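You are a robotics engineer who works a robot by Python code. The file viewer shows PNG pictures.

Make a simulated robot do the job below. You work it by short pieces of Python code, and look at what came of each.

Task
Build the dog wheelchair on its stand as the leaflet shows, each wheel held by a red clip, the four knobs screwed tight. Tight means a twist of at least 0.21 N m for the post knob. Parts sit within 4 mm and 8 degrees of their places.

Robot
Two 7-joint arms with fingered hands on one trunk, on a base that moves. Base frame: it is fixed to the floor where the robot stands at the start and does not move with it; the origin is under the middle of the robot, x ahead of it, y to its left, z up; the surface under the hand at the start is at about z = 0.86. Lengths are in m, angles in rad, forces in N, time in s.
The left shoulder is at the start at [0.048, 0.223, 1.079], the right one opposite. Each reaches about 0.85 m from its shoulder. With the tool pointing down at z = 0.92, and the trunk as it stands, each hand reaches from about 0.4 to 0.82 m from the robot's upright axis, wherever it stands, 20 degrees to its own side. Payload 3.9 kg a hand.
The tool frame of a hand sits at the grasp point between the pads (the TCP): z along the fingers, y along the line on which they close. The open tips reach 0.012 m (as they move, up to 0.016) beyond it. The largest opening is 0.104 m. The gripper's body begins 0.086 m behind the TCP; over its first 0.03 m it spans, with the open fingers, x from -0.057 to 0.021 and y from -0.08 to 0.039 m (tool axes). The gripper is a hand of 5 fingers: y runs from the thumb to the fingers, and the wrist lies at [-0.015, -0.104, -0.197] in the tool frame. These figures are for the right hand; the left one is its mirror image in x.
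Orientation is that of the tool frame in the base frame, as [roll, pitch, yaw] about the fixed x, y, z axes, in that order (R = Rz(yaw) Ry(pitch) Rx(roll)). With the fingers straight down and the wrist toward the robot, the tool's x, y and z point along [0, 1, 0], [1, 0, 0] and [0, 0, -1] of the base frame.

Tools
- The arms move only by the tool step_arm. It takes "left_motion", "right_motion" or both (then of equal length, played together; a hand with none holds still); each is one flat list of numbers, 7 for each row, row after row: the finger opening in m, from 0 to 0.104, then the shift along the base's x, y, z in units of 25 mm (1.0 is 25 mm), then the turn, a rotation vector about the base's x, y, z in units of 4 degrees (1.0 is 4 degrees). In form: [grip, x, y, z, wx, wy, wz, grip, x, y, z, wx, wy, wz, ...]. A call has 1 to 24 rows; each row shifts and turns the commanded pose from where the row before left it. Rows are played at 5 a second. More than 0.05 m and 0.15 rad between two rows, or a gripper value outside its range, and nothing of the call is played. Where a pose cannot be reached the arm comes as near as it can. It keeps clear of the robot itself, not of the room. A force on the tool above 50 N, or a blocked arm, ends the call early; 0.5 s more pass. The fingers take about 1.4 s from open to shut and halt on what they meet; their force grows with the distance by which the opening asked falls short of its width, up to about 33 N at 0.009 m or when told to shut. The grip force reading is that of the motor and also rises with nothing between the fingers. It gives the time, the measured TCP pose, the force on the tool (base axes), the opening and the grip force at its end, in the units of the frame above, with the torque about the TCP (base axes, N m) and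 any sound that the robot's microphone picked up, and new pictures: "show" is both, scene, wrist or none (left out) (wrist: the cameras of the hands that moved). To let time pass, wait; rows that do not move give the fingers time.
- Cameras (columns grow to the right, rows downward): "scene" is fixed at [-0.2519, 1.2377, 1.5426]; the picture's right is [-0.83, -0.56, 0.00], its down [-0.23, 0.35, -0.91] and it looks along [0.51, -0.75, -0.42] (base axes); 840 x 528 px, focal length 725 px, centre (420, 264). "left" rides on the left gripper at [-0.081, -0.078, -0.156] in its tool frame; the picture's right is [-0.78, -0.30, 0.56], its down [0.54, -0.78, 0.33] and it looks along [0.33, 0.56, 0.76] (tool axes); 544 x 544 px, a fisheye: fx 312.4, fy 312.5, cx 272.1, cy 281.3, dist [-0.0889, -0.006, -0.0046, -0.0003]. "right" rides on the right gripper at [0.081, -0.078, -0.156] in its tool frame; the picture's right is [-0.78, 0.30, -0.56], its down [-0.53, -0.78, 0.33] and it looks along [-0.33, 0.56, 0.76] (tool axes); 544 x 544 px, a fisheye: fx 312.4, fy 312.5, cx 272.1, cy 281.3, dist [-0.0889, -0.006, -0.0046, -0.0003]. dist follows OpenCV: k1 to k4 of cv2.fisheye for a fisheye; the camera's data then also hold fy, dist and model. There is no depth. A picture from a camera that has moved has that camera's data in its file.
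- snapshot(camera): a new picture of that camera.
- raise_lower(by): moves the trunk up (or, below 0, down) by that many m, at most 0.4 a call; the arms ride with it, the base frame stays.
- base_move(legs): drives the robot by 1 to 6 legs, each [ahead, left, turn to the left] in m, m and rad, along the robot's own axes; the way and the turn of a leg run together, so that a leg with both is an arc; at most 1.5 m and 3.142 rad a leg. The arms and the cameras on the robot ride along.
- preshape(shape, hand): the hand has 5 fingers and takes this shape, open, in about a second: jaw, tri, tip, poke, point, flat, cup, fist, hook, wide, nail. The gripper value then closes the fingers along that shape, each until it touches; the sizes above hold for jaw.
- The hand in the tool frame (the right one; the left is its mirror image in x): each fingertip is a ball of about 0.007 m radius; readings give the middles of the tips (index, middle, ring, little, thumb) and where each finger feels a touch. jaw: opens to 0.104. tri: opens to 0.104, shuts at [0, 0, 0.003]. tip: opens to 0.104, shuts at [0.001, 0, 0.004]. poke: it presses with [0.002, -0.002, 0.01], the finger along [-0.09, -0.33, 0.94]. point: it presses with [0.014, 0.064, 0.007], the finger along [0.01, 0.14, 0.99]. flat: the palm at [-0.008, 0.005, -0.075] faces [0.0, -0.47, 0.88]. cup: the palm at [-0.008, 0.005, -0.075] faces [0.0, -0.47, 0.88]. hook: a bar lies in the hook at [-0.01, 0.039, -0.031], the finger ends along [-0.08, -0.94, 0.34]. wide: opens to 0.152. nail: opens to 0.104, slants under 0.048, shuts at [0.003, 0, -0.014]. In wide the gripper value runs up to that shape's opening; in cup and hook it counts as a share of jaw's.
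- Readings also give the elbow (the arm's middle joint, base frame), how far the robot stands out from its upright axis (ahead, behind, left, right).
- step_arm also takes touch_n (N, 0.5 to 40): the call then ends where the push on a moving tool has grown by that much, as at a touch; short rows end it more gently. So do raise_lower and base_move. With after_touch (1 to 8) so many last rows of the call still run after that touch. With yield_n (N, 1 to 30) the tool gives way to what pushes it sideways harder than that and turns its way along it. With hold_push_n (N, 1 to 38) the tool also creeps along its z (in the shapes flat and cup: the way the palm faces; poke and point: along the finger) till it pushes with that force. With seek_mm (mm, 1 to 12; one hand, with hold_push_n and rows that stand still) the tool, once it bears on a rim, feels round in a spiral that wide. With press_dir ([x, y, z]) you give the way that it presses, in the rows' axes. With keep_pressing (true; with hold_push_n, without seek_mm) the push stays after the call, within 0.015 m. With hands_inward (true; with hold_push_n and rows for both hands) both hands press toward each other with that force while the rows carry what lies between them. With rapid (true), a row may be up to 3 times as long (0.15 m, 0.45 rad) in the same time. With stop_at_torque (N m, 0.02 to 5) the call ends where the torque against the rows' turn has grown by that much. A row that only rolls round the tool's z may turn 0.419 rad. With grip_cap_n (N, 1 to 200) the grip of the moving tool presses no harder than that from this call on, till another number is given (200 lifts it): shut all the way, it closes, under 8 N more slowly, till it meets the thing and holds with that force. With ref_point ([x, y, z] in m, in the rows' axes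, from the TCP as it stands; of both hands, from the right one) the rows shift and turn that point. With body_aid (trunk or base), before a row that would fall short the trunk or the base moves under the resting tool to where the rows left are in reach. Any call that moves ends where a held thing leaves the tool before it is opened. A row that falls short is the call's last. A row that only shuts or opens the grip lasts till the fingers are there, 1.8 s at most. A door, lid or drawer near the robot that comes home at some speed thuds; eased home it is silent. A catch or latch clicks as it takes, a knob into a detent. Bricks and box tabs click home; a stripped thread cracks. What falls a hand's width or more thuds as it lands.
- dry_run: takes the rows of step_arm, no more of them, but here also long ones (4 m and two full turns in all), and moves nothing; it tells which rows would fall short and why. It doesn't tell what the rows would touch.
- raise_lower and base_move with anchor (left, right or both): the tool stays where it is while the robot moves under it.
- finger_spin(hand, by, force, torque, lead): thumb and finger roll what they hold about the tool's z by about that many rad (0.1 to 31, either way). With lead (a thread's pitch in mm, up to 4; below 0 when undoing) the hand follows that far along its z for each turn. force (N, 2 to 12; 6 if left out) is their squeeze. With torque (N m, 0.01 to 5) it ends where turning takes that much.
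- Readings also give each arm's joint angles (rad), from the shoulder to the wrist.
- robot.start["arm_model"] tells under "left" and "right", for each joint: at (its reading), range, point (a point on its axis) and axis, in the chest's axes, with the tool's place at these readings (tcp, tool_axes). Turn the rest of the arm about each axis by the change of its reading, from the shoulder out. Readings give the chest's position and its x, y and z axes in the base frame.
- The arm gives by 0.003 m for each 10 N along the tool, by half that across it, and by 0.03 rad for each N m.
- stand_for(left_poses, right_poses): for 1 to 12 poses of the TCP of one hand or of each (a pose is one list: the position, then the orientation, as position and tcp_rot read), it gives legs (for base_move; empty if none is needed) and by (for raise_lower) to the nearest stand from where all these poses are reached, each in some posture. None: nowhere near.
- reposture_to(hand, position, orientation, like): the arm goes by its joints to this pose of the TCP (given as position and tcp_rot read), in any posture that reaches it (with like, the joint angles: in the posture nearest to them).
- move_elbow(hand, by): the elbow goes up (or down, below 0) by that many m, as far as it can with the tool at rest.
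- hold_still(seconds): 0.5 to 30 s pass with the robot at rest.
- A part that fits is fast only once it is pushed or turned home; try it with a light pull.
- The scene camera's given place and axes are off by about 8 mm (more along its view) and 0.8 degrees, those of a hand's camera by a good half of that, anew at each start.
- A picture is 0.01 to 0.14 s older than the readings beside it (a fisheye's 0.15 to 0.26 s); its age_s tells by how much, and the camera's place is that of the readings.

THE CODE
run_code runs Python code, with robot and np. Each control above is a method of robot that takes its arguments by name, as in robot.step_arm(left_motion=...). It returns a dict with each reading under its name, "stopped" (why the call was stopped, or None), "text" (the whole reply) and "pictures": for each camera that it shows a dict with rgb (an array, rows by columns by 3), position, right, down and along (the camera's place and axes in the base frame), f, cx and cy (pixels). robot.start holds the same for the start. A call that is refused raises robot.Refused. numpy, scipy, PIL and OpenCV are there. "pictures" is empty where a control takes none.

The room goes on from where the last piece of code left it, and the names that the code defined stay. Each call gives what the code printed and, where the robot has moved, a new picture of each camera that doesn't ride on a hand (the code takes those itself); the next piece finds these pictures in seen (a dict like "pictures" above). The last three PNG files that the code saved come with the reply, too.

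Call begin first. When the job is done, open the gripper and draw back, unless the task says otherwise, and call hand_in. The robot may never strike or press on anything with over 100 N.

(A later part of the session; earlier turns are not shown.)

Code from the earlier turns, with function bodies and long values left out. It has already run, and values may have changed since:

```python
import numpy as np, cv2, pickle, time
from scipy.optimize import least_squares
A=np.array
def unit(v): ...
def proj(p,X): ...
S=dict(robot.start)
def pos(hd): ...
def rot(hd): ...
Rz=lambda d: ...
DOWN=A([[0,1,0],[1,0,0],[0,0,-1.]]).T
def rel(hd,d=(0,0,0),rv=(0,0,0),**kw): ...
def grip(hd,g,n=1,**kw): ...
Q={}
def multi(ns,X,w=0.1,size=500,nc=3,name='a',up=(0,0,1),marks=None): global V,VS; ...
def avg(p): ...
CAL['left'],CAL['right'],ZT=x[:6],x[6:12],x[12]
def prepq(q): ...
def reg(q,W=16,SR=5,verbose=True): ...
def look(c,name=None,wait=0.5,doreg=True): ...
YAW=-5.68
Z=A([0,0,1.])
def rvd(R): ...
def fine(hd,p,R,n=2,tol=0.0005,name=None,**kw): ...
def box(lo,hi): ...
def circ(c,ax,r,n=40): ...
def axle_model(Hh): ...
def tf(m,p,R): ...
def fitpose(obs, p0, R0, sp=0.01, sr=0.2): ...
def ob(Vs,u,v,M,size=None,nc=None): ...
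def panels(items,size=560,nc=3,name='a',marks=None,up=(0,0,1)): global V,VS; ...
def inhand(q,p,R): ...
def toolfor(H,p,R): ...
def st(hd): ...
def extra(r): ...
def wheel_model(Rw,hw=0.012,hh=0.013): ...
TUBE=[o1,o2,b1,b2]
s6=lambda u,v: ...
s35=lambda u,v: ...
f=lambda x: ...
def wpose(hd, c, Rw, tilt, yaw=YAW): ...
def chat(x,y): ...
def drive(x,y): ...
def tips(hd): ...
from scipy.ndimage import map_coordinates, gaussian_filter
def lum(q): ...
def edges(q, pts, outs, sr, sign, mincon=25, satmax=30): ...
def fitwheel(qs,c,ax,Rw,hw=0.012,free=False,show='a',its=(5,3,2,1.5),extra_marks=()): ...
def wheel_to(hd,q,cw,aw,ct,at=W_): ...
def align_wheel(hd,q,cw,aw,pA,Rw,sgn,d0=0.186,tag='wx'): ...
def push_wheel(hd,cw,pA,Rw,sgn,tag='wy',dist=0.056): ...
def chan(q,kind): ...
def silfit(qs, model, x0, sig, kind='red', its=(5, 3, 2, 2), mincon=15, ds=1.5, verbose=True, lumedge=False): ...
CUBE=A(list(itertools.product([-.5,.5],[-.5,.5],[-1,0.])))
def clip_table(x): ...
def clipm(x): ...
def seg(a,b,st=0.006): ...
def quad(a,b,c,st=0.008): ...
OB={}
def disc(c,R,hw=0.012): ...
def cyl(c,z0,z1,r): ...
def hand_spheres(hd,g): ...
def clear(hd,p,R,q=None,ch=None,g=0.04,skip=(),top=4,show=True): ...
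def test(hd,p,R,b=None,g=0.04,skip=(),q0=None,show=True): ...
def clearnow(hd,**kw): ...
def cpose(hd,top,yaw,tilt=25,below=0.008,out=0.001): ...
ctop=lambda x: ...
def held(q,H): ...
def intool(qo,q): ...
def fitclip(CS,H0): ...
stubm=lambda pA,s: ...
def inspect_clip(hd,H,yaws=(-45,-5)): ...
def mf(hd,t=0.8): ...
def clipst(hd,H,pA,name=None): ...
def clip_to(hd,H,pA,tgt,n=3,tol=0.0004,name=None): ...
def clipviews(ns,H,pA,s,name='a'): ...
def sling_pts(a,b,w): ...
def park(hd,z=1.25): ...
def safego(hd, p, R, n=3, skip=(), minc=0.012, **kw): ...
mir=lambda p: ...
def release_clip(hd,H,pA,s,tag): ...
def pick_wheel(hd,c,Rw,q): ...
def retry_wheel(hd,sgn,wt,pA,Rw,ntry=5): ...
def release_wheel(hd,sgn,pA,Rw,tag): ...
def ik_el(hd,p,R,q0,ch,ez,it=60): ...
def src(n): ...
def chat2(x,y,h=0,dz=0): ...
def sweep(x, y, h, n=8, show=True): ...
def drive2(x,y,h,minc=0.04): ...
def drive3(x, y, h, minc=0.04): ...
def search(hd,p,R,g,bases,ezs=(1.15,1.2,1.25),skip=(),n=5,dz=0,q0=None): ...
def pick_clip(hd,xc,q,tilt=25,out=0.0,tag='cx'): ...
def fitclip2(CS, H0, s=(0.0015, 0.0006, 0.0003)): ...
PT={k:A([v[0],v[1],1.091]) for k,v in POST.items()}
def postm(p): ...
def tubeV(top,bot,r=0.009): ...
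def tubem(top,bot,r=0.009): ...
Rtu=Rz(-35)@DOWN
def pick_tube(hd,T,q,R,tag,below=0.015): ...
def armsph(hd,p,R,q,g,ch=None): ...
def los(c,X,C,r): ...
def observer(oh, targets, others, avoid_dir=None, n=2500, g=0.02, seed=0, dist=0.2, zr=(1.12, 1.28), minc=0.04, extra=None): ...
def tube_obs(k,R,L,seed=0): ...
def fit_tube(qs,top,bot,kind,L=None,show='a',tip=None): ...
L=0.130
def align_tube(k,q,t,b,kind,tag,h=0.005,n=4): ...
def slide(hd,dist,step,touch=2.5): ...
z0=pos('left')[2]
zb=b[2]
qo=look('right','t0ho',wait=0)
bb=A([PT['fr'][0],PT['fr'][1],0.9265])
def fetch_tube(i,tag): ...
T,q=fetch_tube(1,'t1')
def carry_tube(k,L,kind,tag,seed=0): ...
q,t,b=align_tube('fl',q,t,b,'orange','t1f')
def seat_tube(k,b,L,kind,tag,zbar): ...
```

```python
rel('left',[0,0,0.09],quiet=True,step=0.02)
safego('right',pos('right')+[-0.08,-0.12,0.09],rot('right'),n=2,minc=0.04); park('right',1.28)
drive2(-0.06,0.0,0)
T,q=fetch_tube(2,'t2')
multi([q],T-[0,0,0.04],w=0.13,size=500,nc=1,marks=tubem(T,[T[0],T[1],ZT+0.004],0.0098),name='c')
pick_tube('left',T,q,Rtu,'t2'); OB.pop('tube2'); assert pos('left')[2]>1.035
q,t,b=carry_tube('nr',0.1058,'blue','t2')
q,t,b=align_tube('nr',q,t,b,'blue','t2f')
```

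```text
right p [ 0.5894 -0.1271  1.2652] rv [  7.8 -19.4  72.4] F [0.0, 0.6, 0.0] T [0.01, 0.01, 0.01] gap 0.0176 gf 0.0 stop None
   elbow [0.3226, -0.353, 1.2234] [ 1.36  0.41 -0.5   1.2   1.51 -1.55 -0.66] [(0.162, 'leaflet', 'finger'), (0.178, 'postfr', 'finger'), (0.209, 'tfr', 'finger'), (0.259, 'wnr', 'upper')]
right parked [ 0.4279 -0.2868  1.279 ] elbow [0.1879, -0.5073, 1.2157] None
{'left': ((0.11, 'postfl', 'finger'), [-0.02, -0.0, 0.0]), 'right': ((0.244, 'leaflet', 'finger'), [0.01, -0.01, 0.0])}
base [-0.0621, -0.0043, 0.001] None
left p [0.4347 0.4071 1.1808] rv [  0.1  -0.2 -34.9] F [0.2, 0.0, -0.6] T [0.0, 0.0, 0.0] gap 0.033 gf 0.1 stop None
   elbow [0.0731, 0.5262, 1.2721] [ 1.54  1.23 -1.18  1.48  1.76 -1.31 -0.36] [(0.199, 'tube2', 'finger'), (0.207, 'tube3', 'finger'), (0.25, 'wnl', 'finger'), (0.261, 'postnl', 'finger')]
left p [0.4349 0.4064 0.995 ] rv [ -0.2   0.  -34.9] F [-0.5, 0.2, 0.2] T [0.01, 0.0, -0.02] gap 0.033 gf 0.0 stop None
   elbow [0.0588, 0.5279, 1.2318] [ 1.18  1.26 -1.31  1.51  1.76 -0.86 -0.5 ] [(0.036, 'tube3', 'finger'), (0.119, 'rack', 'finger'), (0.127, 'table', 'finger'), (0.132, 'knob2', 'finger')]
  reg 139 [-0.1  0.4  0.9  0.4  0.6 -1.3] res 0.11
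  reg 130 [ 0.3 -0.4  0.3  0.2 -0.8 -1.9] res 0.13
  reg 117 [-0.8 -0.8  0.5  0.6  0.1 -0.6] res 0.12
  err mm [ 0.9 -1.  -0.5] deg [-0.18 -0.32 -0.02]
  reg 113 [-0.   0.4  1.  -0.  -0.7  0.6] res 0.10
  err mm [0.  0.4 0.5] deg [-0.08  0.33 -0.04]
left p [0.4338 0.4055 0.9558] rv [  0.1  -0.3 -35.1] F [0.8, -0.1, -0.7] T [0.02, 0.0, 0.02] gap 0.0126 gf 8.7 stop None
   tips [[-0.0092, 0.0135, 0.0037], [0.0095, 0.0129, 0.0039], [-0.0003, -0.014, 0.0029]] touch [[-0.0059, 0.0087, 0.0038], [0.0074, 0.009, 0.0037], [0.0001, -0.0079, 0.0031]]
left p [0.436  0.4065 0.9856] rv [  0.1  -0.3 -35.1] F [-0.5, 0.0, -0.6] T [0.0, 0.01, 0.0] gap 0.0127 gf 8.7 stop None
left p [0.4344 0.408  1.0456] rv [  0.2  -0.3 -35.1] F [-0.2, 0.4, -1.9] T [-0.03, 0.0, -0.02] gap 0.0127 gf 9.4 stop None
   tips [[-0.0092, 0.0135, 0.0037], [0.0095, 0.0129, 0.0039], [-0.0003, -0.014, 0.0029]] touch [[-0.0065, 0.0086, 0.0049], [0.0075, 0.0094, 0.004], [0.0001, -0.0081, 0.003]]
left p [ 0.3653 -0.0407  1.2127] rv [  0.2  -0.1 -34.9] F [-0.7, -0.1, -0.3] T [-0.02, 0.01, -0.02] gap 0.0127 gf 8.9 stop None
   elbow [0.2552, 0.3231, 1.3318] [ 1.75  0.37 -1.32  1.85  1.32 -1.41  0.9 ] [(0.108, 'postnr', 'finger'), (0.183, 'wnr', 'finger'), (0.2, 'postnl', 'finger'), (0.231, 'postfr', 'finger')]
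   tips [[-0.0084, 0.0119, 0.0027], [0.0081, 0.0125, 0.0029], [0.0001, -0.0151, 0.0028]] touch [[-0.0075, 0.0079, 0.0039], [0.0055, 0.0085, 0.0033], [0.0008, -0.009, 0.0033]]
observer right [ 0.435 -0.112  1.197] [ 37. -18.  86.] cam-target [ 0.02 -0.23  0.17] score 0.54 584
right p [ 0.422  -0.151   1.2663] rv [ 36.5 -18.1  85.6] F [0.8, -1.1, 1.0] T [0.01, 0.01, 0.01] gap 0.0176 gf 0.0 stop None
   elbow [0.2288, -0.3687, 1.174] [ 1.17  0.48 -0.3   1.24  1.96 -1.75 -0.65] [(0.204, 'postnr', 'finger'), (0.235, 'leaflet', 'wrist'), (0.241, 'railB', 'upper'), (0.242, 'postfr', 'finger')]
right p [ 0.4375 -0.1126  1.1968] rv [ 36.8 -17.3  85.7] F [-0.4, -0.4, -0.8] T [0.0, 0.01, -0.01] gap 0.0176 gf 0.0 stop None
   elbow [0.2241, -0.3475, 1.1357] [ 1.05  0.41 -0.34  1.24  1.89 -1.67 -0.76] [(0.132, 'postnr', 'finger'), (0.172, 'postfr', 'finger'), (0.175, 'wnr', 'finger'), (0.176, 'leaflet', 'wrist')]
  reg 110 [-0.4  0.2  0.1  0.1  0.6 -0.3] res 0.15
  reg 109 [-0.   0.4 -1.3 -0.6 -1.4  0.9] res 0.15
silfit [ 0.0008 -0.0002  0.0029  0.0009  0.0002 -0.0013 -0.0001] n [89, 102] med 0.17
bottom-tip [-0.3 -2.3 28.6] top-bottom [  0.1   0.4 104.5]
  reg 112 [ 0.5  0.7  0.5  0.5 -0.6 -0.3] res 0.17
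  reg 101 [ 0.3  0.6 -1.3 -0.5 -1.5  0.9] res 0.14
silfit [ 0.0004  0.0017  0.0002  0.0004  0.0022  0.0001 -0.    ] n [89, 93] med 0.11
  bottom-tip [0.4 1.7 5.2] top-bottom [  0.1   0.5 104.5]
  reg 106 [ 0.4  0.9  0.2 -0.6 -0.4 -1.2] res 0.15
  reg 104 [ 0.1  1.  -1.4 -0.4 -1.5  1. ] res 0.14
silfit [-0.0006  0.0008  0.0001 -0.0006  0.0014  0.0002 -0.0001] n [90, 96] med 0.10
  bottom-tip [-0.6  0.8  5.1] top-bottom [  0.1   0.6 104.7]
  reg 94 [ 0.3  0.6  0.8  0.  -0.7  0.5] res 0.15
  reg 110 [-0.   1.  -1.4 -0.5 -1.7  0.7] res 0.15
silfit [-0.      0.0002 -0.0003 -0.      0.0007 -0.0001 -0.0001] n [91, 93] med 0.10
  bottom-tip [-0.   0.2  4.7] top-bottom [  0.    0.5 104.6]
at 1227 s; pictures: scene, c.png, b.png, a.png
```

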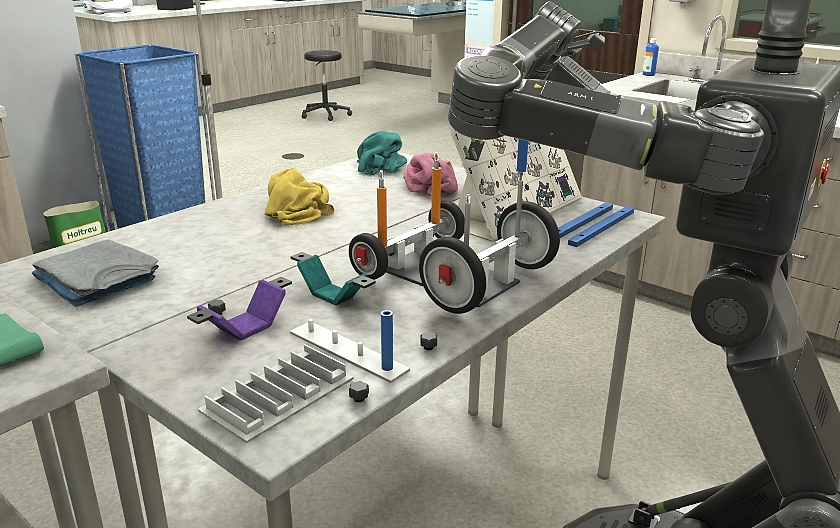

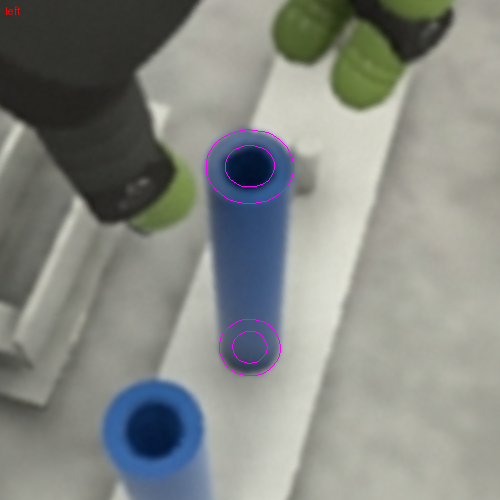

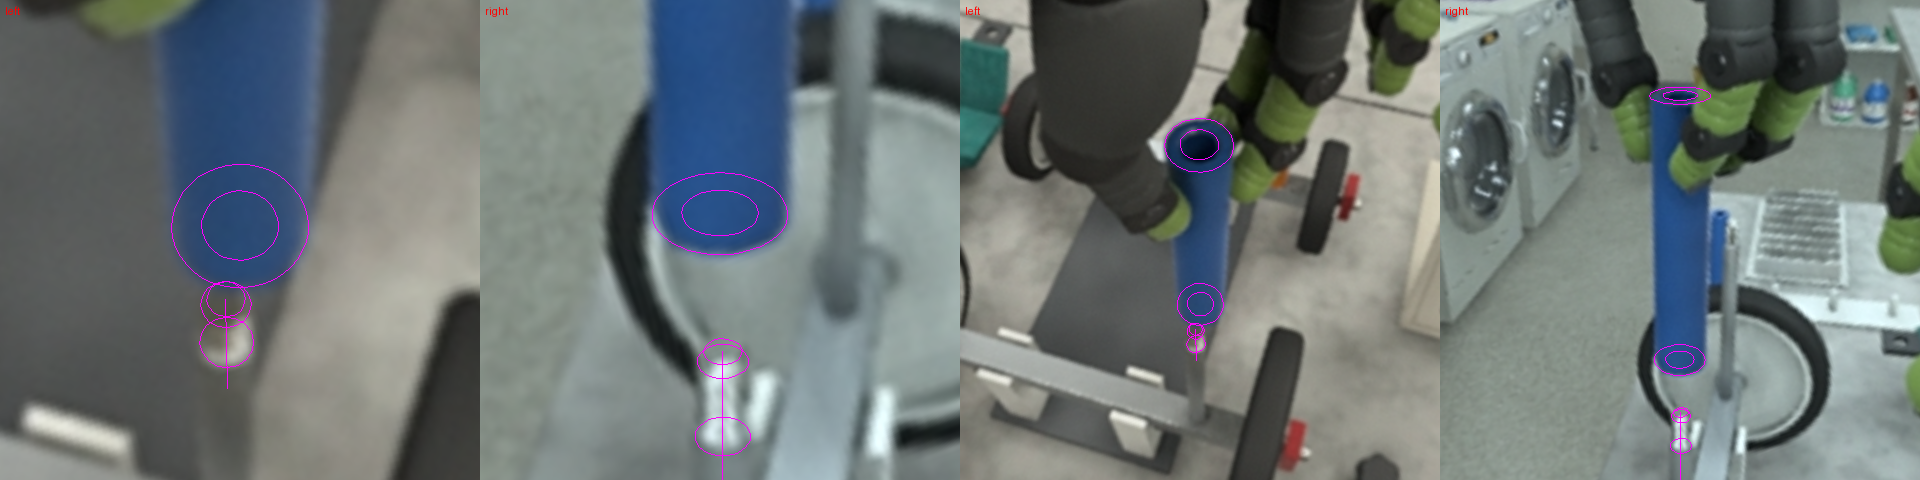

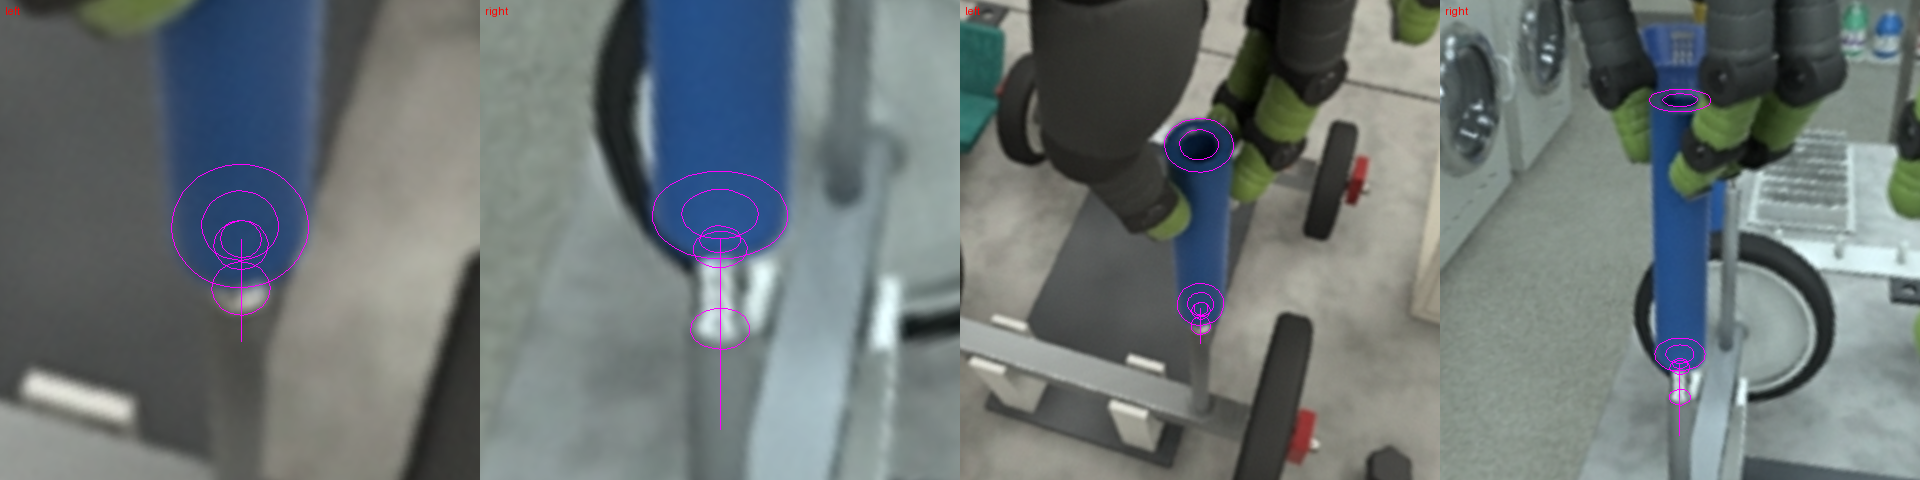

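```python
ok=seat_tube('nr',b,0.105,'blue','t2',0.9535); assert ok
import shutil; shutil.copy('b.png','c.png')
safego('right',pos('right')+[-0.02,-0.06,0.08],rot('right'),n=1,minc=0.04)
T,q=fetch_tube(3,'t3')
pick_tube('left',T,q,Rtu,'t3'); OB.pop('tube3'); assert pos('left')[2]>1.035
q,t,b=carry_tube('nl',0.105,'blue','t3')
q,t,b=align_tube('nl',q,t,b,'blue','t3f')
```

```text
went 28.8 of 30.0 F [-0.5 -0.2 -0.7]  
  went 54.3 of 54.5 F [ 0.   0.1 -0.7]  
  went 55.0 of 54.5 F [-0.6 -1.4 -0.4]  
  > stopped in row 6 (left hand): the force on the tool changed by as much as was asked; the commanded pose now lies on the row's line, as far along as the tool got
  went 5.1 of 9.9 F [ 0.2 -0.6  0.3] stopped 
bottom z 0.9542689580406993
left p [ 0.3633 -0.0375  1.1187] rv [  0.1   0.  -35.1] F [0.6, -0.7, -0.2] T [0.0, 0.01, 0.01] gap 0.0349 gf 0.1 stop None
  reg 68 [ 0.2 -0.2  0.9 -1.  -0.3  0.3] res 0.14
  reg 106 [-0.   1.  -1.4 -0.7 -1.8  1. ] res 0.14
silfit [-0.0007  0.0005 -0.0006 -0.001   0.0006  0.0013 -0.0002] n [56, 54] med 0.10
[ 0.3656 -0.0377  1.0592] [ 0.3659 -0.0378  0.9529]
right p [ 0.4166 -0.1729  1.2767] rv [ 36.7 -17.4  85.4] F [0.2, 0.0, 0.0] T [0.02, -0.02, -0.03] gap 0.0176 gf 0.1 stop None
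   elbow [0.2267, -0.3721, 1.1787] [ 1.19  0.5  -0.27  1.22  1.98 -1.8  -0.63] [(0.221, 'postnr', 'finger'), (0.242, 'railB', 'upper'), (0.246, 'leaflet', 'wrist'), (0.246, 'table', 'upper')]
left p [ 0.3653 -0.0383  1.2026] rv [  0.1   0.  -35.1] F [0.4, 0.1, 0.4] T [-0.05, 0.0, 0.0] gap 0.0349 gf 0.1 stop None
   elbow [0.2535, 0.3287, 1.3267] [ 1.75  0.38 -1.35  1.87  1.31 -1.4   0.91] [(0.097, 'postnr', 'finger'), (0.129, 'tnr', 'finger'), (0.171, 'wnr', 'finger'), (0.188, 'postnl', 'finger')]
left p [0.3738 0.4121 1.1791] rv [ -0.   -0.  -34.5] F [0.6, 0.5, 0.6] T [-0.04, -0.03, -0.01] gap 0.0349 gf 0.0 stop None
   elbow [0.0163, 0.5415, 1.2715] [ 1.47  1.41 -1.11  1.7   1.8  -1.31 -0.31] [(0.199, 'tube3', 'finger'), (0.248, 'wnl', 'finger'), (0.259, 'postnl', 'finger'), (0.269, 'cn', 'finger')]
left p [0.3714 0.4125 0.9992] rv [ -0.2  -0.  -35.1] F [-0.5, 0.6, -1.2] T [-0.02, 0.02, -0.01] gap 0.0349 gf 0.0 stop None
   elbow [-0.0007, 0.5451, 1.2478] [ 1.1   1.46 -1.28  1.73  1.77 -0.8  -0.47] [(0.122, 'knob2', 'finger'), (0.125, 'knob1', 'finger'), (0.125, 'rack', 'finger'), (0.127, 'table', 'finger')]
  reg 123 [ 0.   0.5  0.   0.8  0.5 -0.3] res 0.10
  reg 113 [-0.7 -0.4  1.4 -0.2  0.6  0. ] res 0.10
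  reg 94 [ 0.1 -0.3  0.4 -0.6 -0.6 -0.3] res 0.12
  err mm [-1.7  0.7  0.6] deg [-0.04  0.16  0.02]
  reg 98 [ 0.1 -0.3  0.1 -0.5 -0.1  0. ] res 0.09
  err mm [ 0.1  0.3 -0.6] deg [-0.    0.15  0.04]
left p [0.3721 0.4136 0.9574] rv [  0.1  -0.1 -35.1] F [0.2, 0.1, 0.4] T [0.0, -0.01, 0.02] gap 0.0111 gf 6.8 stop None
   tips [[-0.0095, 0.0116, 0.0044], [0.008, 0.0107, 0.0041], [0.0001, -0.0166, 0.0033]] touch [[-0.0062, 0.0071, 0.004], [0.0061, 0.007, 0.0046], [0.0002, -0.0113, 0.0024]]
left p [0.3709 0.4146 0.9856] rv [  0.4   0.3 -35. ] F [-0.9, 0.2, 0.0] T [0.0, 0.03, 0.0] gap 0.0107 gf 9.4 stop None
left p [0.3711 0.4144 1.0466] rv [  0.4   0.3 -35. ] F [0.5, 0.1, -0.5] T [0.04, -0.02, -0.01] gap 0.0107 gf 9.2 stop None
   tips [[-0.0095, 0.0116, 0.0044], [0.008, 0.0107, 0.0041], [0.0001, -0.0166, 0.0033]] touch [[-0.0065, 0.007, 0.004], [0.0057, 0.0068, 0.0045], [-0.0005, -0.0104, 0.0033]]
left p [0.3865 0.1368 1.2136] rv [ -0.1   0.1 -34.8] F [0.0, 0.3, -0.6] T [0.0, 0.0, 0.01] gap 0.0107 gf 9.0 stop None
   elbow [0.1868, 0.4487, 1.2777] [ 1.55  0.82 -1.07  1.96  1.42 -1.47  0.51] [(0.107, 'postnl', 'finger'), (0.183, 'wnl', 'finger'), (0.198, 'postnr', 'finger'), (0.215, 'tnr', 'finger')]
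   tips [[-0.0095, 0.0116, 0.0044], [0.008, 0.0107, 0.0041], [0.0001, -0.0166, 0.0033]] touch [[-0.0073, 0.0073, 0.0046], [0.0054, 0.0066, 0.0043], [0.0002, -0.0096, 0.0027]]
observer right [0.454 0.067 1.197] [ 37. -18.  86.] cam-target [ 0.02 -0.23  0.17] score 0.54 580
right p [0.4431 0.0291 1.2628] rv [ 36.5 -17.5  85.7] F [-0.1, 0.0, -0.4] T [0.03, 0.01, -0.02] gap 0.0176 gf 0.1 stop None
   elbow [0.2637, -0.2705, 1.1837] [ 1.23  0.17 -0.47  1.19  1.77 -1.5  -0.6 ] [(0.178, 'postnr', 'finger'), (0.18, 'wnr', 'upper'), (0.197, 'tnr', 'upper'), (0.204, 'postnl', 'finger')]
right p [0.4553 0.0652 1.2004] rv [ 36.5 -17.7  85.7] F [-0.1, 0.8, -0.2] T [0.02, 0.0, 0.04] gap 0.0176 gf 0.1 stop None
   elbow [0.256, -0.2463, 1.1553] [ 1.14  0.1  -0.5   1.13  1.71 -1.44 -0.73] [(0.133, 'postnl', 'finger'), (0.142, 'postnr', 'finger'), (0.149, 'wnr', 'upper'), (0.159, 'postfr', 'hand')]
  reg 104 [ 0.3 -0.2  0.9  0.1 -1.  -0.1] res 0.13
  reg 71 [ 0.5  0.2 -1.4  0.5  1.2  0.3] res 0.14
silfit [-0.0014  0.0006  0.0008 -0.      0.0003 -0.0013 -0.0002] n [83, 115] med 0.10
bottom-tip [-0.1 -1.9 28.3] top-bottom [  1.4  -0.3 103.7]
  reg 99 [-0.1 -0.5  0.3 -0.3  0.2  0.2] res 0.15
  reg 61 [ 0.4  0.2 -1.3  0.2  0.9  0. ] res 0.17
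silfit [-0.0009  0.0019 -0.0022 -0.0001  0.0019  0.0005 -0.0002] n [85, 99] med 0.10
  bottom-tip [-0.9  1.9  2.8] top-bottom [  0.8   0.  104.2]
  reg 96 [-0.6  0.1  1.1 -1.1  0.2  0.1] res 0.14
  reg 62 [ 0.4  0.1 -1.2  0.2  0.9 -0.1] res 0.16
silfit [ 0.0007 -0.0019 -0.0001  0.0004 -0.0013 -0.0002 -0.0002] n [88, 100] med 0.10
  bottom-tip [ 0.7 -1.9  4.9] top-bottom [ -0.2   0.7 104. ]
  reg 95 [-0.3  0.2  0.1 -0.8  0.2 -0.8] res 0.17
  reg 68 [ 0.5  0.3 -1.3 -0.1  1.1  0.3] res 0.16
silfit [ 0.0004  0.0011  0.      0.      0.0006  0.0003 -0.0002] n [84, 100] med 0.10
  bottom-tip [0.4 1.1 5. ] top-bottom [ -0.4  -0.5 104.3]
  reg 90 [ 0.4  0.6  0.4 -0.6 -0.8  0.5] res 0.14
  reg 70 [ 0.5  0.2 -1.3  0.3  1.2  0.4] res 0.14
silfit [-0.0004 -0.0024  0.0008  0.0002  0.0007 -0.0001 -0.0002] n [86, 103] med 0.10
  bottom-tip [-0.4 -2.4  5.8] top-bottom [  0.5   3.2 104.1]
at 1289 s; pictures: scene, c.png, b.png, a.png
```

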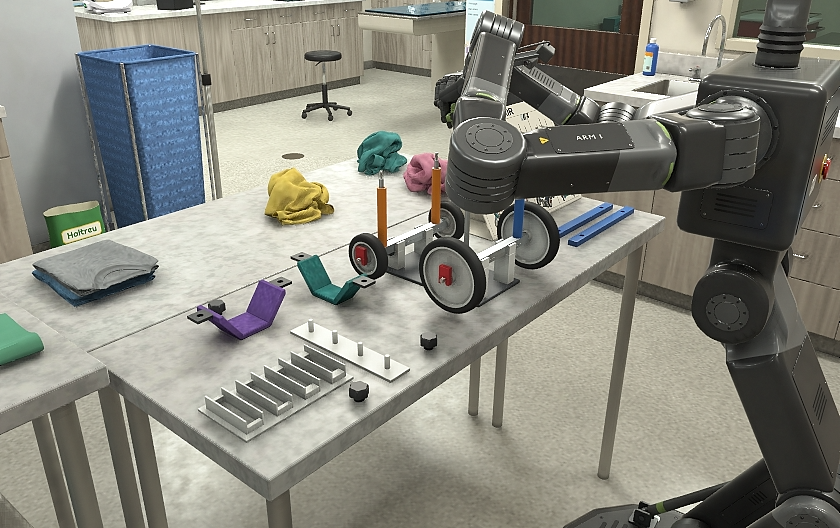

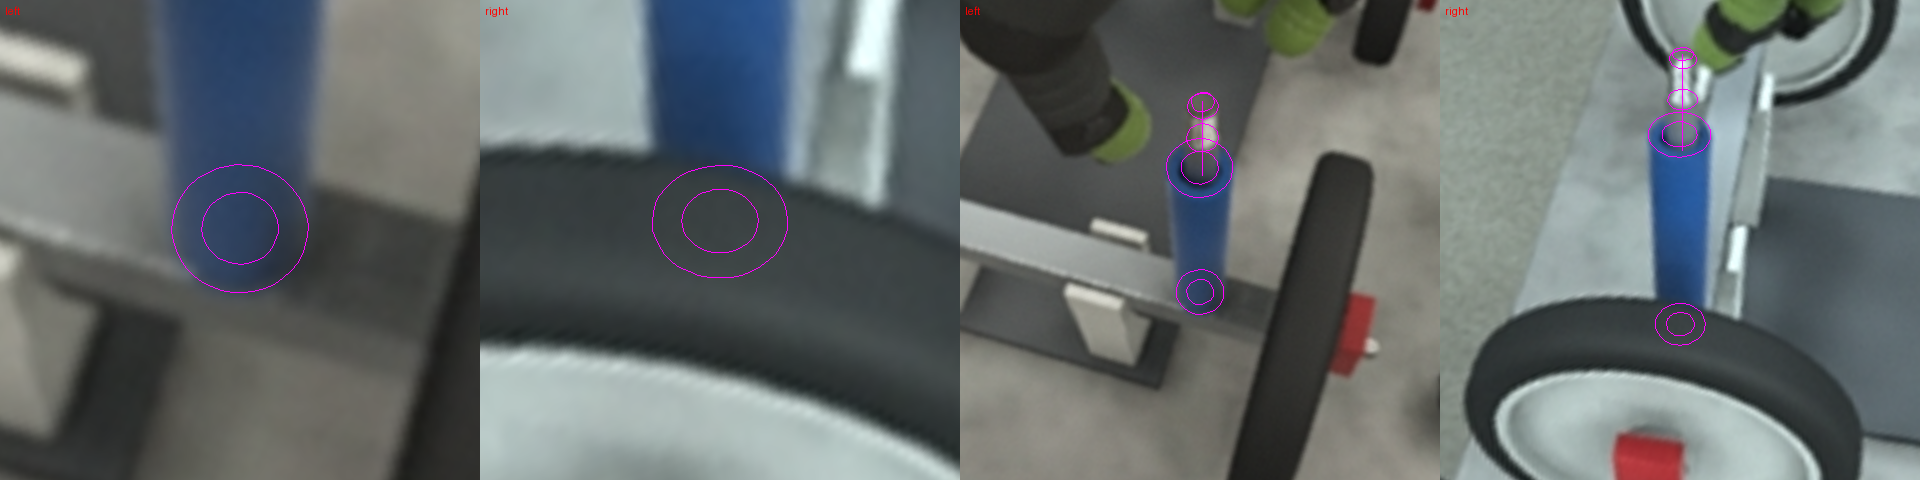

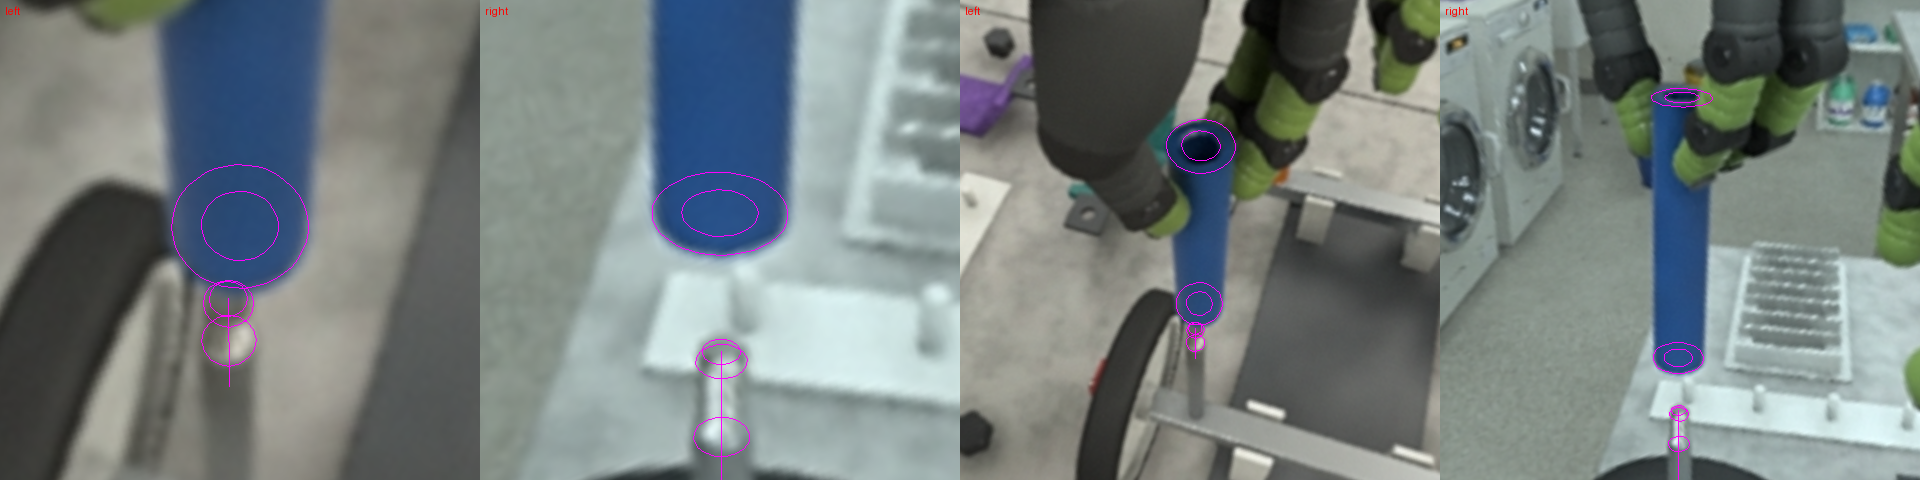

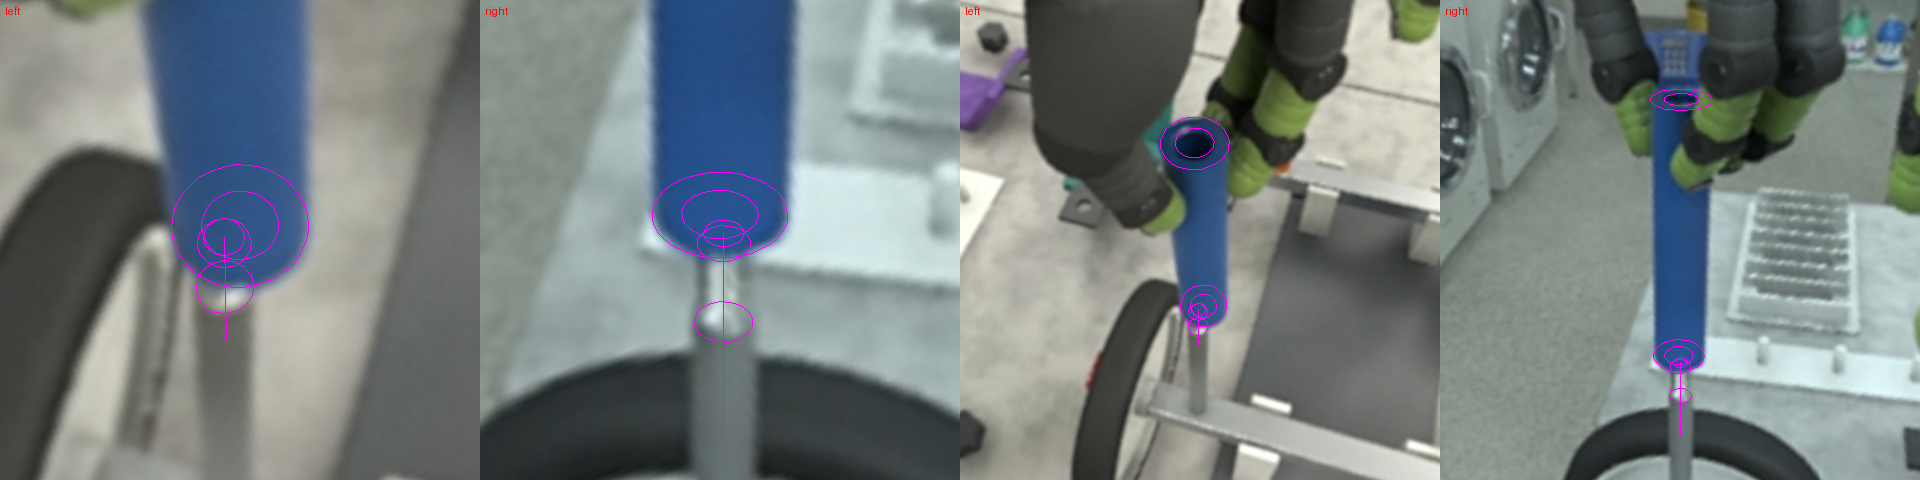

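```python
tips('left')
q,t,b=align_tube('nl',q,t,b,'blue','t3f',n=5); tips('left')
e=b-PT['nl']
if np.hypot(*e[:2])<0.0012: ok=seat_tube('nl',b,0.105,'blue','t3',0.9535); print(ok)
```

```text
tips [[-0.0092, 0.0114, 0.0028], [0.0093, 0.0113, 0.0049], [0.0001, -0.0166, 0.0033]] touch [[-0.0064, 0.0068, 0.0033], [0.0062, 0.0067, 0.0035], [-0.0005, -0.0111, 0.003]]
  reg 85 [ 0.  -0.5  1.2 -0.3 -0.8 -0. ] res 0.15
  reg 60 [ 0.4  0.3 -1.2  0.   1.  -0. ] res 0.16
silfit [-0.001  -0.0021  0.0005 -0.0008 -0.0011 -0.0006 -0.0002] n [85, 101] med 0.11
  bottom-tip [-1.  -2.1  5.5] top-bottom [  0.3   0.9 103.6]
  reg 90 [-0.1 -0.3  0.5  0.2 -0.9 -1.2] res 0.15
  reg 71 [ 0.4  0.2 -1.3  0.6  1.1  0.2] res 0.13
silfit [ 0.0004  0.0012 -0.0003 -0.0001 -0.      0.0007 -0.0002] n [83, 99] med 0.17
  bottom-tip [0.4 1.2 4.7] top-bottom [ -0.5  -1.3 104.3]
  reg 97 [-0.3 -0.1  0.2  0.2  0.5  0.1] res 0.17
  reg 72 [ 0.4  0.2 -1.3  0.4  1.2  0.2] res 0.13
silfit [-0.0006  0.0004 -0.0003 -0.0007  0.0003 -0.0002 -0.0002] n [84, 100] med 0.11
  bottom-tip [-0.6  0.4  4.7] top-bottom [ -0.1  -0.1 104.1]
   tips [[-0.0084, 0.0113, 0.0043], [0.0093, 0.0113, 0.0049], [0.0002, -0.016, 0.0026]] touch [[-0.0058, 0.0067, 0.0045], [0.0059, 0.0069, 0.004], [-0.0004, -0.0101, 0.003]]
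  went 30.3 of 30.0 F [ 0.3  0.1 -0.3]  
  went 56.4 of 54.5 F [-0.5 -0.4 -0.5]  
  went 55.5 of 54.5 F [-0.  -0.  -0.9]  
  > stopped in row 4 (left hand): the force on the tool changed by as much as was asked; the commanded pose now lies on the row's line, as far along as the tool got
  went 1.3 of 5.7 F [-0.2 -0.2  0.9] stopped 
bottom z 0.9539426103023669
left p [0.386  0.142  1.1243] rv [  1.7  -0.9 -34.9] F [0.4, -0.1, 0.0] T [0.04, -0.04, 0.02] gap 0.0333 gf 0.1 stop None
  reg 49 [-0.2 -0.6 -0.2 -0.4  0.6 -1.5] res 0.14
  reg 60 [ 0.4  0.3 -1.3  0.1  1.   0. ] res 0.16
silfit [-0.0003  0.0005  0.0009 -0.0004  0.0009  0.0001 -0.0002] n [65, 73] med 0.10
[0.3847 0.1415 1.0596] [0.3847 0.1412 0.9544]
True
at 1311 s; pictures: scene, a.png, b.png
```

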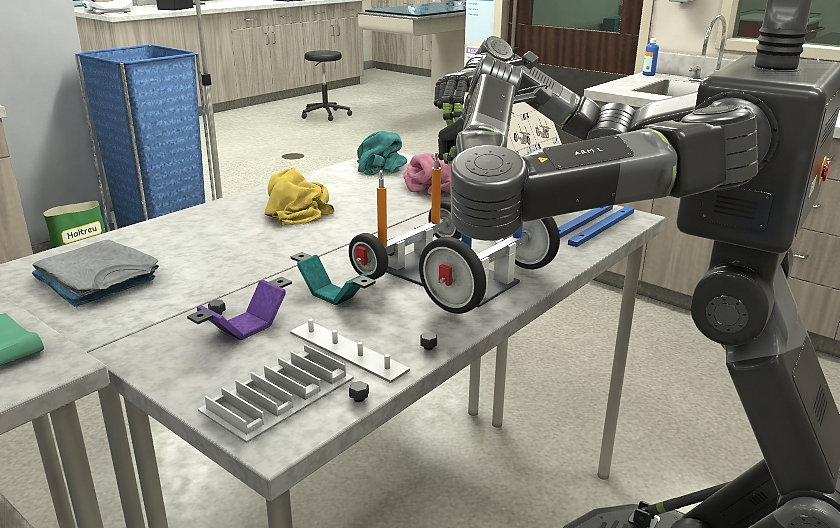

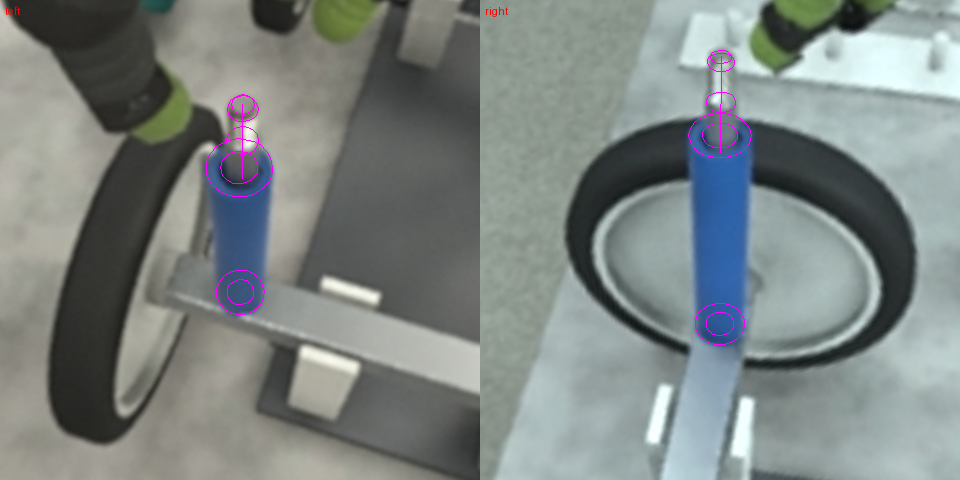

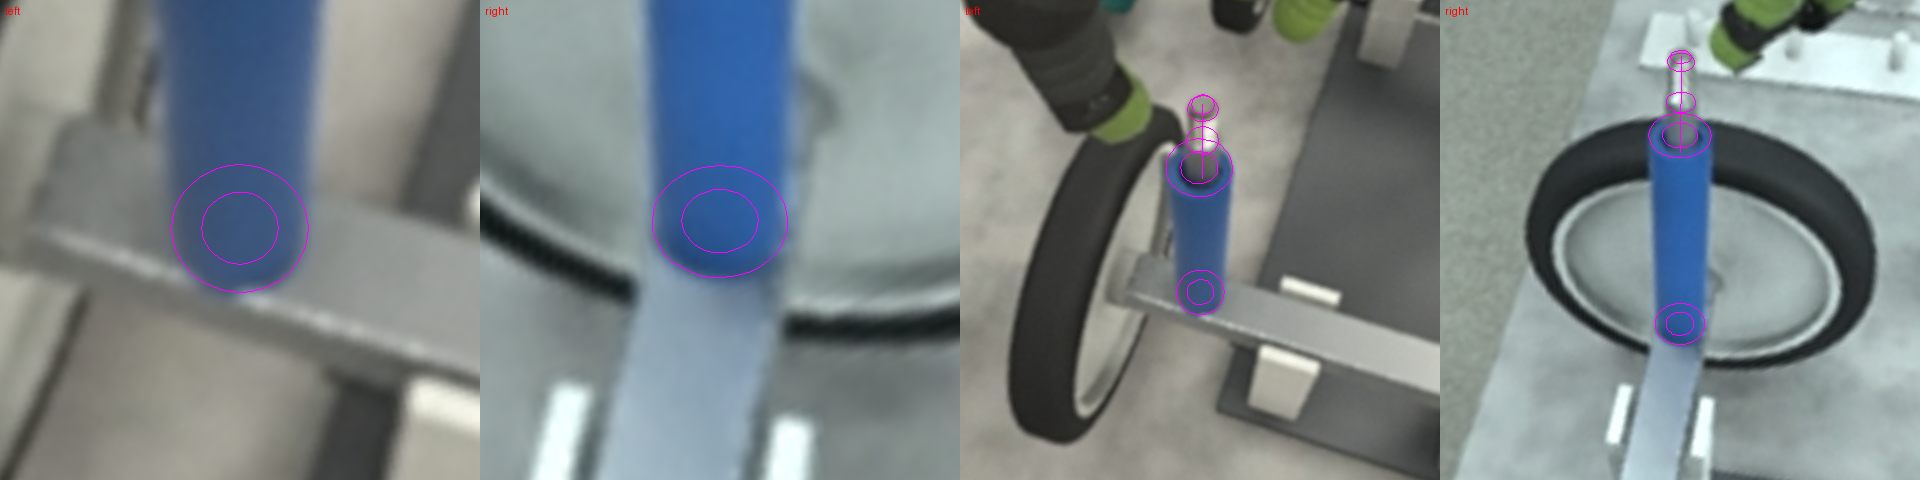

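```python
rel('left',[0,0,0.09],quiet=True,step=0.02); park('left',1.28)
safego('right',pos('right')+[-0.02,-0.1,0.08],rot('right'),n=1,minc=0.04); park('right',1.28)
src('chan'); print(CUBE.min(0),CUBE.max(0))
def rail_table(x): return (CUBE*x[3:6])@Rz(x[2]).T+[x[0],x[1],ZT+x[5]]
RQ=[Q[n] for n in('ra0','ra1','ra2')]
def fit_hole(qs,c,r0=0.0055,nrm=Z,freez=False,sign=1,its=(4,2.5,2),verbose=True):
    # dark round hole in a flat face; edges by the luminance step along radial lines
    c=A(c,float); c0=c.copy(); e1=unit(np.cross(nrm,[0.1,1,0])); e2=np.cross(nrm,e1); th=np.linspace(0,2*np.pi,32,endpoint=False); D=np.cos(th)[:,None]*e1+np.sin(th)[:,None]*e2; r=r0
    for sr in its:
        E=[]
        for q in qs:
            u0=proj(q,c+r*D); tg=proj(q,c+r*(D+0.01*np.cross(nrm,D)))-u0; n=np.stack([tg[:,1],-tg[:,0]],1); n/=np.linalg.norm(n,axis=1)[:,None]; n*=np.sign(((u0-u0.mean(0))*n).sum(1))[:,None]
            s=np.arange(-sr-1,sr+1.01,0.1); xy=u0[:,None]+s[None,:,None]*n[:,None]
            pr=map_coordinates(q['rgb'].astype(float).mean(2),[xy[...,1],xy[...,0]],order=3,mode='nearest'); d=sign*(pr[:,20:]-pr[:,:-20]); k=d.argmax(1); ok=(d[np.arange(32),k]>10)&(k>0)&(k<d.shape[1]-1)
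            E.append((q,D[ok],(u0+s[k+10][:,None]*n)[ok],n[ok]))
        def f(y):
            rr=np.concatenate([((proj(q,y[:3]+y[3]*D_)-uv)*n).sum(1)/0.3 for q,D_,uv,n in E if len(D_)])
            return np.r_[np.sign(rr)*np.sqrt(np.log1p(rr*rr)),((y[:3]-c0)@nrm)/(0.005 if freez else 1e-5),(y[3]-r0)/0.001]
        y=least_squares(f,np.r_[c,r],x_scale=0.001).x; c,r=y[:3],y[3]
    if verbose: print('hole',c,'r %.4f'%r,[len(e[1]) for e in E])
    return c
RA={}
for k,c in(('A',(0.3762,-0.4217)),('B',(0.3175,-0.4258))):
    x=silfit(RQ,rail_table,[c[0],c[1],-5.8+90,0.31,0.025,0.014],[.01,.01,5,.02,.003,.002],kind='blue',its=(8,4,2,2),ds=3)
    e=Rz(x[2])@A([1,0,0.]); hs=[fit_hole(RQ,A([x[0],x[1],ZT+x[5]])+s*0.11*e,freez=True) for s in(1,-1)]; RA[k]=(x,hs)
    print('spacing',np.linalg.norm(hs[0]-hs[1]),'mid-centre',(hs[0]+hs[1])/2-[x[0],x[1],ZT+x[5]])
def railm(x,hs): return clipm(x)+[circ(h,Z,0.0055) for h in hs]
panels([(n,h,0.07) for n in('ra0','ra1','ra2') for h in RA['B'][1]],size=400,nc=6,marks=railm(*RA['A'])+railm(*RA['B']))
```

```text
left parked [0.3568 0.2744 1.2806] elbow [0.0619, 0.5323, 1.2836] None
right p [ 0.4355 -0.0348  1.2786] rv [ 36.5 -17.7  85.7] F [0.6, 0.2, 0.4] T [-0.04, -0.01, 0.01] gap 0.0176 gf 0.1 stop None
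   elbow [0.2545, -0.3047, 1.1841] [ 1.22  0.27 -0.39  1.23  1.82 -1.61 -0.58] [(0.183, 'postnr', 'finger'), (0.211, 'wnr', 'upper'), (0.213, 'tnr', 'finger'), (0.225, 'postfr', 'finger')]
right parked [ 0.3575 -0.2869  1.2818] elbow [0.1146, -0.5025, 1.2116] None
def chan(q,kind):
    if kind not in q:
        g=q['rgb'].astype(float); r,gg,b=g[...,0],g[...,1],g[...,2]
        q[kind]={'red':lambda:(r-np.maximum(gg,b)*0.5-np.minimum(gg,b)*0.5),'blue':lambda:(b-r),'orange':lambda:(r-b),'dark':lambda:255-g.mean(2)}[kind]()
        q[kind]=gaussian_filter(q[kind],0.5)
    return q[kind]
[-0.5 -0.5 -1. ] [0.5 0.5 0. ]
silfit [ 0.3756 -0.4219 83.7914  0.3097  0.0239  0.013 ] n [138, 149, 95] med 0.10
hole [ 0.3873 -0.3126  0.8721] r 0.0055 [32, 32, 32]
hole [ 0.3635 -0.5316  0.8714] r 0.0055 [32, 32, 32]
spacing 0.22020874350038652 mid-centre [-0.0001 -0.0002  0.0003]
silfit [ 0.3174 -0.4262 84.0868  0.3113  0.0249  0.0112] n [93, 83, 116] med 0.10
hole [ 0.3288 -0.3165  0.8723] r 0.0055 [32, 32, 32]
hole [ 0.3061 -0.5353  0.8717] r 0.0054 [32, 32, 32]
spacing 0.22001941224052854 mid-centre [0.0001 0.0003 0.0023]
at 1319 s; pictures: scene
```

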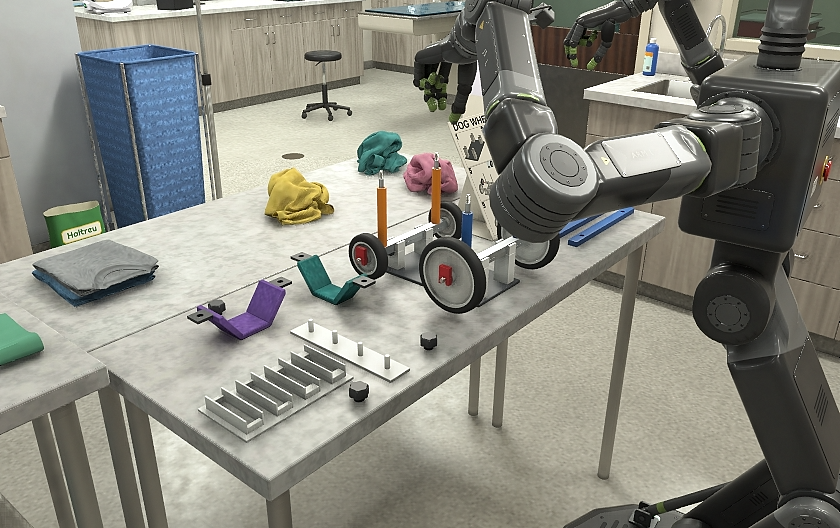

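```python
def rail_pose(k):
    h=RA[k][1]; c=(h[0]+h[1])/2; c[2]=ZT+0.014; e=unit((h[0]-h[1])*[1,1,0]); return c,np.stack([e,np.cross(Z,e),Z],1)   # top-face centre, x along the rail
RV_=CUBE*[0.31,0.024,0.014]; RB_=box([-.155,-.012,-.014],[.155,.012,0])+[circ([s*0.11,0,0],Z,0.0055) for s in(-1,1)]
cB,RB=rail_pose('B'); yawB=np.degrees(np.arctan2(RB[1,0],RB[0,0]))-90; Rp=Rz(yawB)@DOWN; pp=A([cB[0],cB[1],ZT+0.0128])
search('right',pp,Rp,0.04,[(x,y,0) for x in(-0.2,-0.14) for y in(-0.25,-0.1,0.0)],ezs=(1.1,1.18),skip=('railB',),n=4)
Rq=Rz(YAW+90)@DOWN
for a,b_ in(('nl','fl'),('nr','fr')):
    search('right',(PT[a]+PT[b_])/2,Rq,0.04,[(x,y,0) for x in(-0.06,0.0) for y in(0.0,0.15)],ezs=(1.2,),n=3)
```

```text
hand [(-0.0, 'table', 'finger'), (0.007, 'railA', 'finger'), (0.109, 'leaflet', 'finger'), (0.214, 'knob0', 'cam')]
   (0.2, 0.81, -0.2, -0.25, 0, [0.02, -0.66, 1.1], [0.84, 0.67, -1.21, 1.67, 0.42, -1.2, 1.16], [])
   (0.2, 0.82, -0.2, -0.25, 0, [0.06, -0.67, 1.18], [1.22, 0.7, -1.75, 1.67, 0.55, -1.04, 1.47], [])
   (0.2, 0.89, -0.2, -0.1, 0, [-0.06, -0.57, 1.1], [0.59, 0.89, -0.82, 1.62, 0.58, -1.0, 0.77], [])
   (0.2, 0.89, -0.2, -0.1, 0, [-0.02, -0.59, 1.18], [1.06, 1.01, -1.51, 1.62, 0.66, -0.81, 1.1], [])
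hand [(0.07, 'postfl', 'finger'), (0.09, 'tfl', 'finger'), (0.098, 'postnl', 'finger'), (0.098, 'tnl', 'finger')]
   (0.104, 0.67, 0.0, 0.15, 0, [0.31, -0.19, 1.2], [1.3, 0.43, -1.09, 1.45, 1.6, -1.34, -0.54], [(0.104, 'postnr', 'fore'), (0.131, 'tnr', 'fore')])
   (0.093, 0.57, -0.06, 0.15, 0, [0.26, -0.14, 1.2], [1.31, 0.27, -0.97, 1.11, 1.53, -1.43, -0.75], [(0.093, 'postnr', 'fore'), (0.121, 'tnr', 'fore')])
   (0.111, 0.43, 0.0, 0.0, 0, [0.33, -0.21, 1.2], [1.32, 0.03, -1.07, 1.18, 1.41, -1.32, -0.45], [(0.111, 'postnr', 'fore'), (0.137, 'tnr', 'fore')])
hand [(0.07, 'postfr', 'finger'), (0.091, 'tfr', 'finger'), (0.098, 'postnr', 'finger'), (0.098, 'tnr', 'finger')]
   (0.253, 0.68, 0.0, 0.0, 0, [0.29, -0.37, 1.2], [1.29, 0.54, -1.09, 1.57, 1.64, -1.33, -0.53], [(0.253, 'railB', 'upper'), (0.261, 'railA', 'upper')])
   (0.258, 0.6, -0.06, 0.0, 0, [0.25, -0.33, 1.2], [1.3, 0.4, -1.01, 1.25, 1.6, -1.41, -0.72], [(0.258, 'railB', 'upper'), (0.274, 'railA', 'upper')])
   (0.263, 0.55, 0.0, 0.15, 0, [0.23, -0.3, 1.2], [1.2, 0.84, -0.96, 1.55, 1.79, -1.45, -0.82], [(0.263, 'railB', 'upper'), (0.282, 'railA', 'upper')])
at 1319 s; pictures: none, as the robot has not moved
```

```python
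drive2(-0.2,-0.12,0); grip('right',0.04,quiet=True)
safego('right',pp+[0,0,0.2],Rp,n=2,minc=0.03)
safego('right',pp+[0,0,0.03],Rp,n=2,minc=0.02,step=0.02); q=look('right','rBa'); tips('right')
fit_hole([q],RA['B'][1][0]); print(RA['B'][1][0])
multi([q],cB+[0,0.05,0],w=0.25,size=800,nc=1,marks=tf(RB_,cB,RB))
```

```text
{'left': ((0.202, 'postnl', 'finger'), [-0.12, -0.05, 0.0]), 'right': ((0.279, 'table', 'upper'), [-0.2, -0.12, 0.0])}
base [-0.2006, -0.1147, 0.001] None
right p [ 0.3167 -0.4225  1.0727] rv [-0.  -0.  -5.9] F [0.5, 0.1, 0.2] T [-0.02, 0.01, 0.0] gap 0.0361 gf 0.1 stop None
   elbow [-0.012, -0.5843, 1.1383] [ 0.83  0.87 -0.56  1.87  0.78 -1.56  0.67] [(0.186, 'railA', 'finger'), (0.186, 'railB', 'finger'), (0.199, 'leaflet', 'finger'), (0.2, 'table', 'finger')]
right p [ 0.3176 -0.4255  0.9009] rv [-0.  -0.  -5.9] F [0.7, -0.3, -0.2] T [0.02, -0.01, -0.01] gap 0.0361 gf 0.0 stop None
   elbow [-0.058, -0.5701, 1.0785] [ 0.52  0.82 -0.64  1.7   0.54 -1.16  0.7 ] [(0.019, 'railB', 'finger'), (0.022, 'railA', 'finger'), (0.03, 'table', 'finger'), (0.118, 'leaflet', 'finger')]
  reg 28 [-0.3 -0.5 -0.1 -0.3  0.1 -0. ] res 0.12
   tips [[0.0088, 0.0272, 0.0047], [-0.008, 0.0271, 0.0042], [0.0006, -0.0276, 0.0029]] touch [[0.0093, 0.0097, 0.0036], [-0.0092, 0.0089, 0.0034], [0.0001, -0.0143, 0.0036]]
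hole [ 0.3286 -0.3164  0.8723] r 0.0057 [32]
[ 0.3288 -0.3165  0.8723]
at 1332 s; pictures: scene, a.png
```

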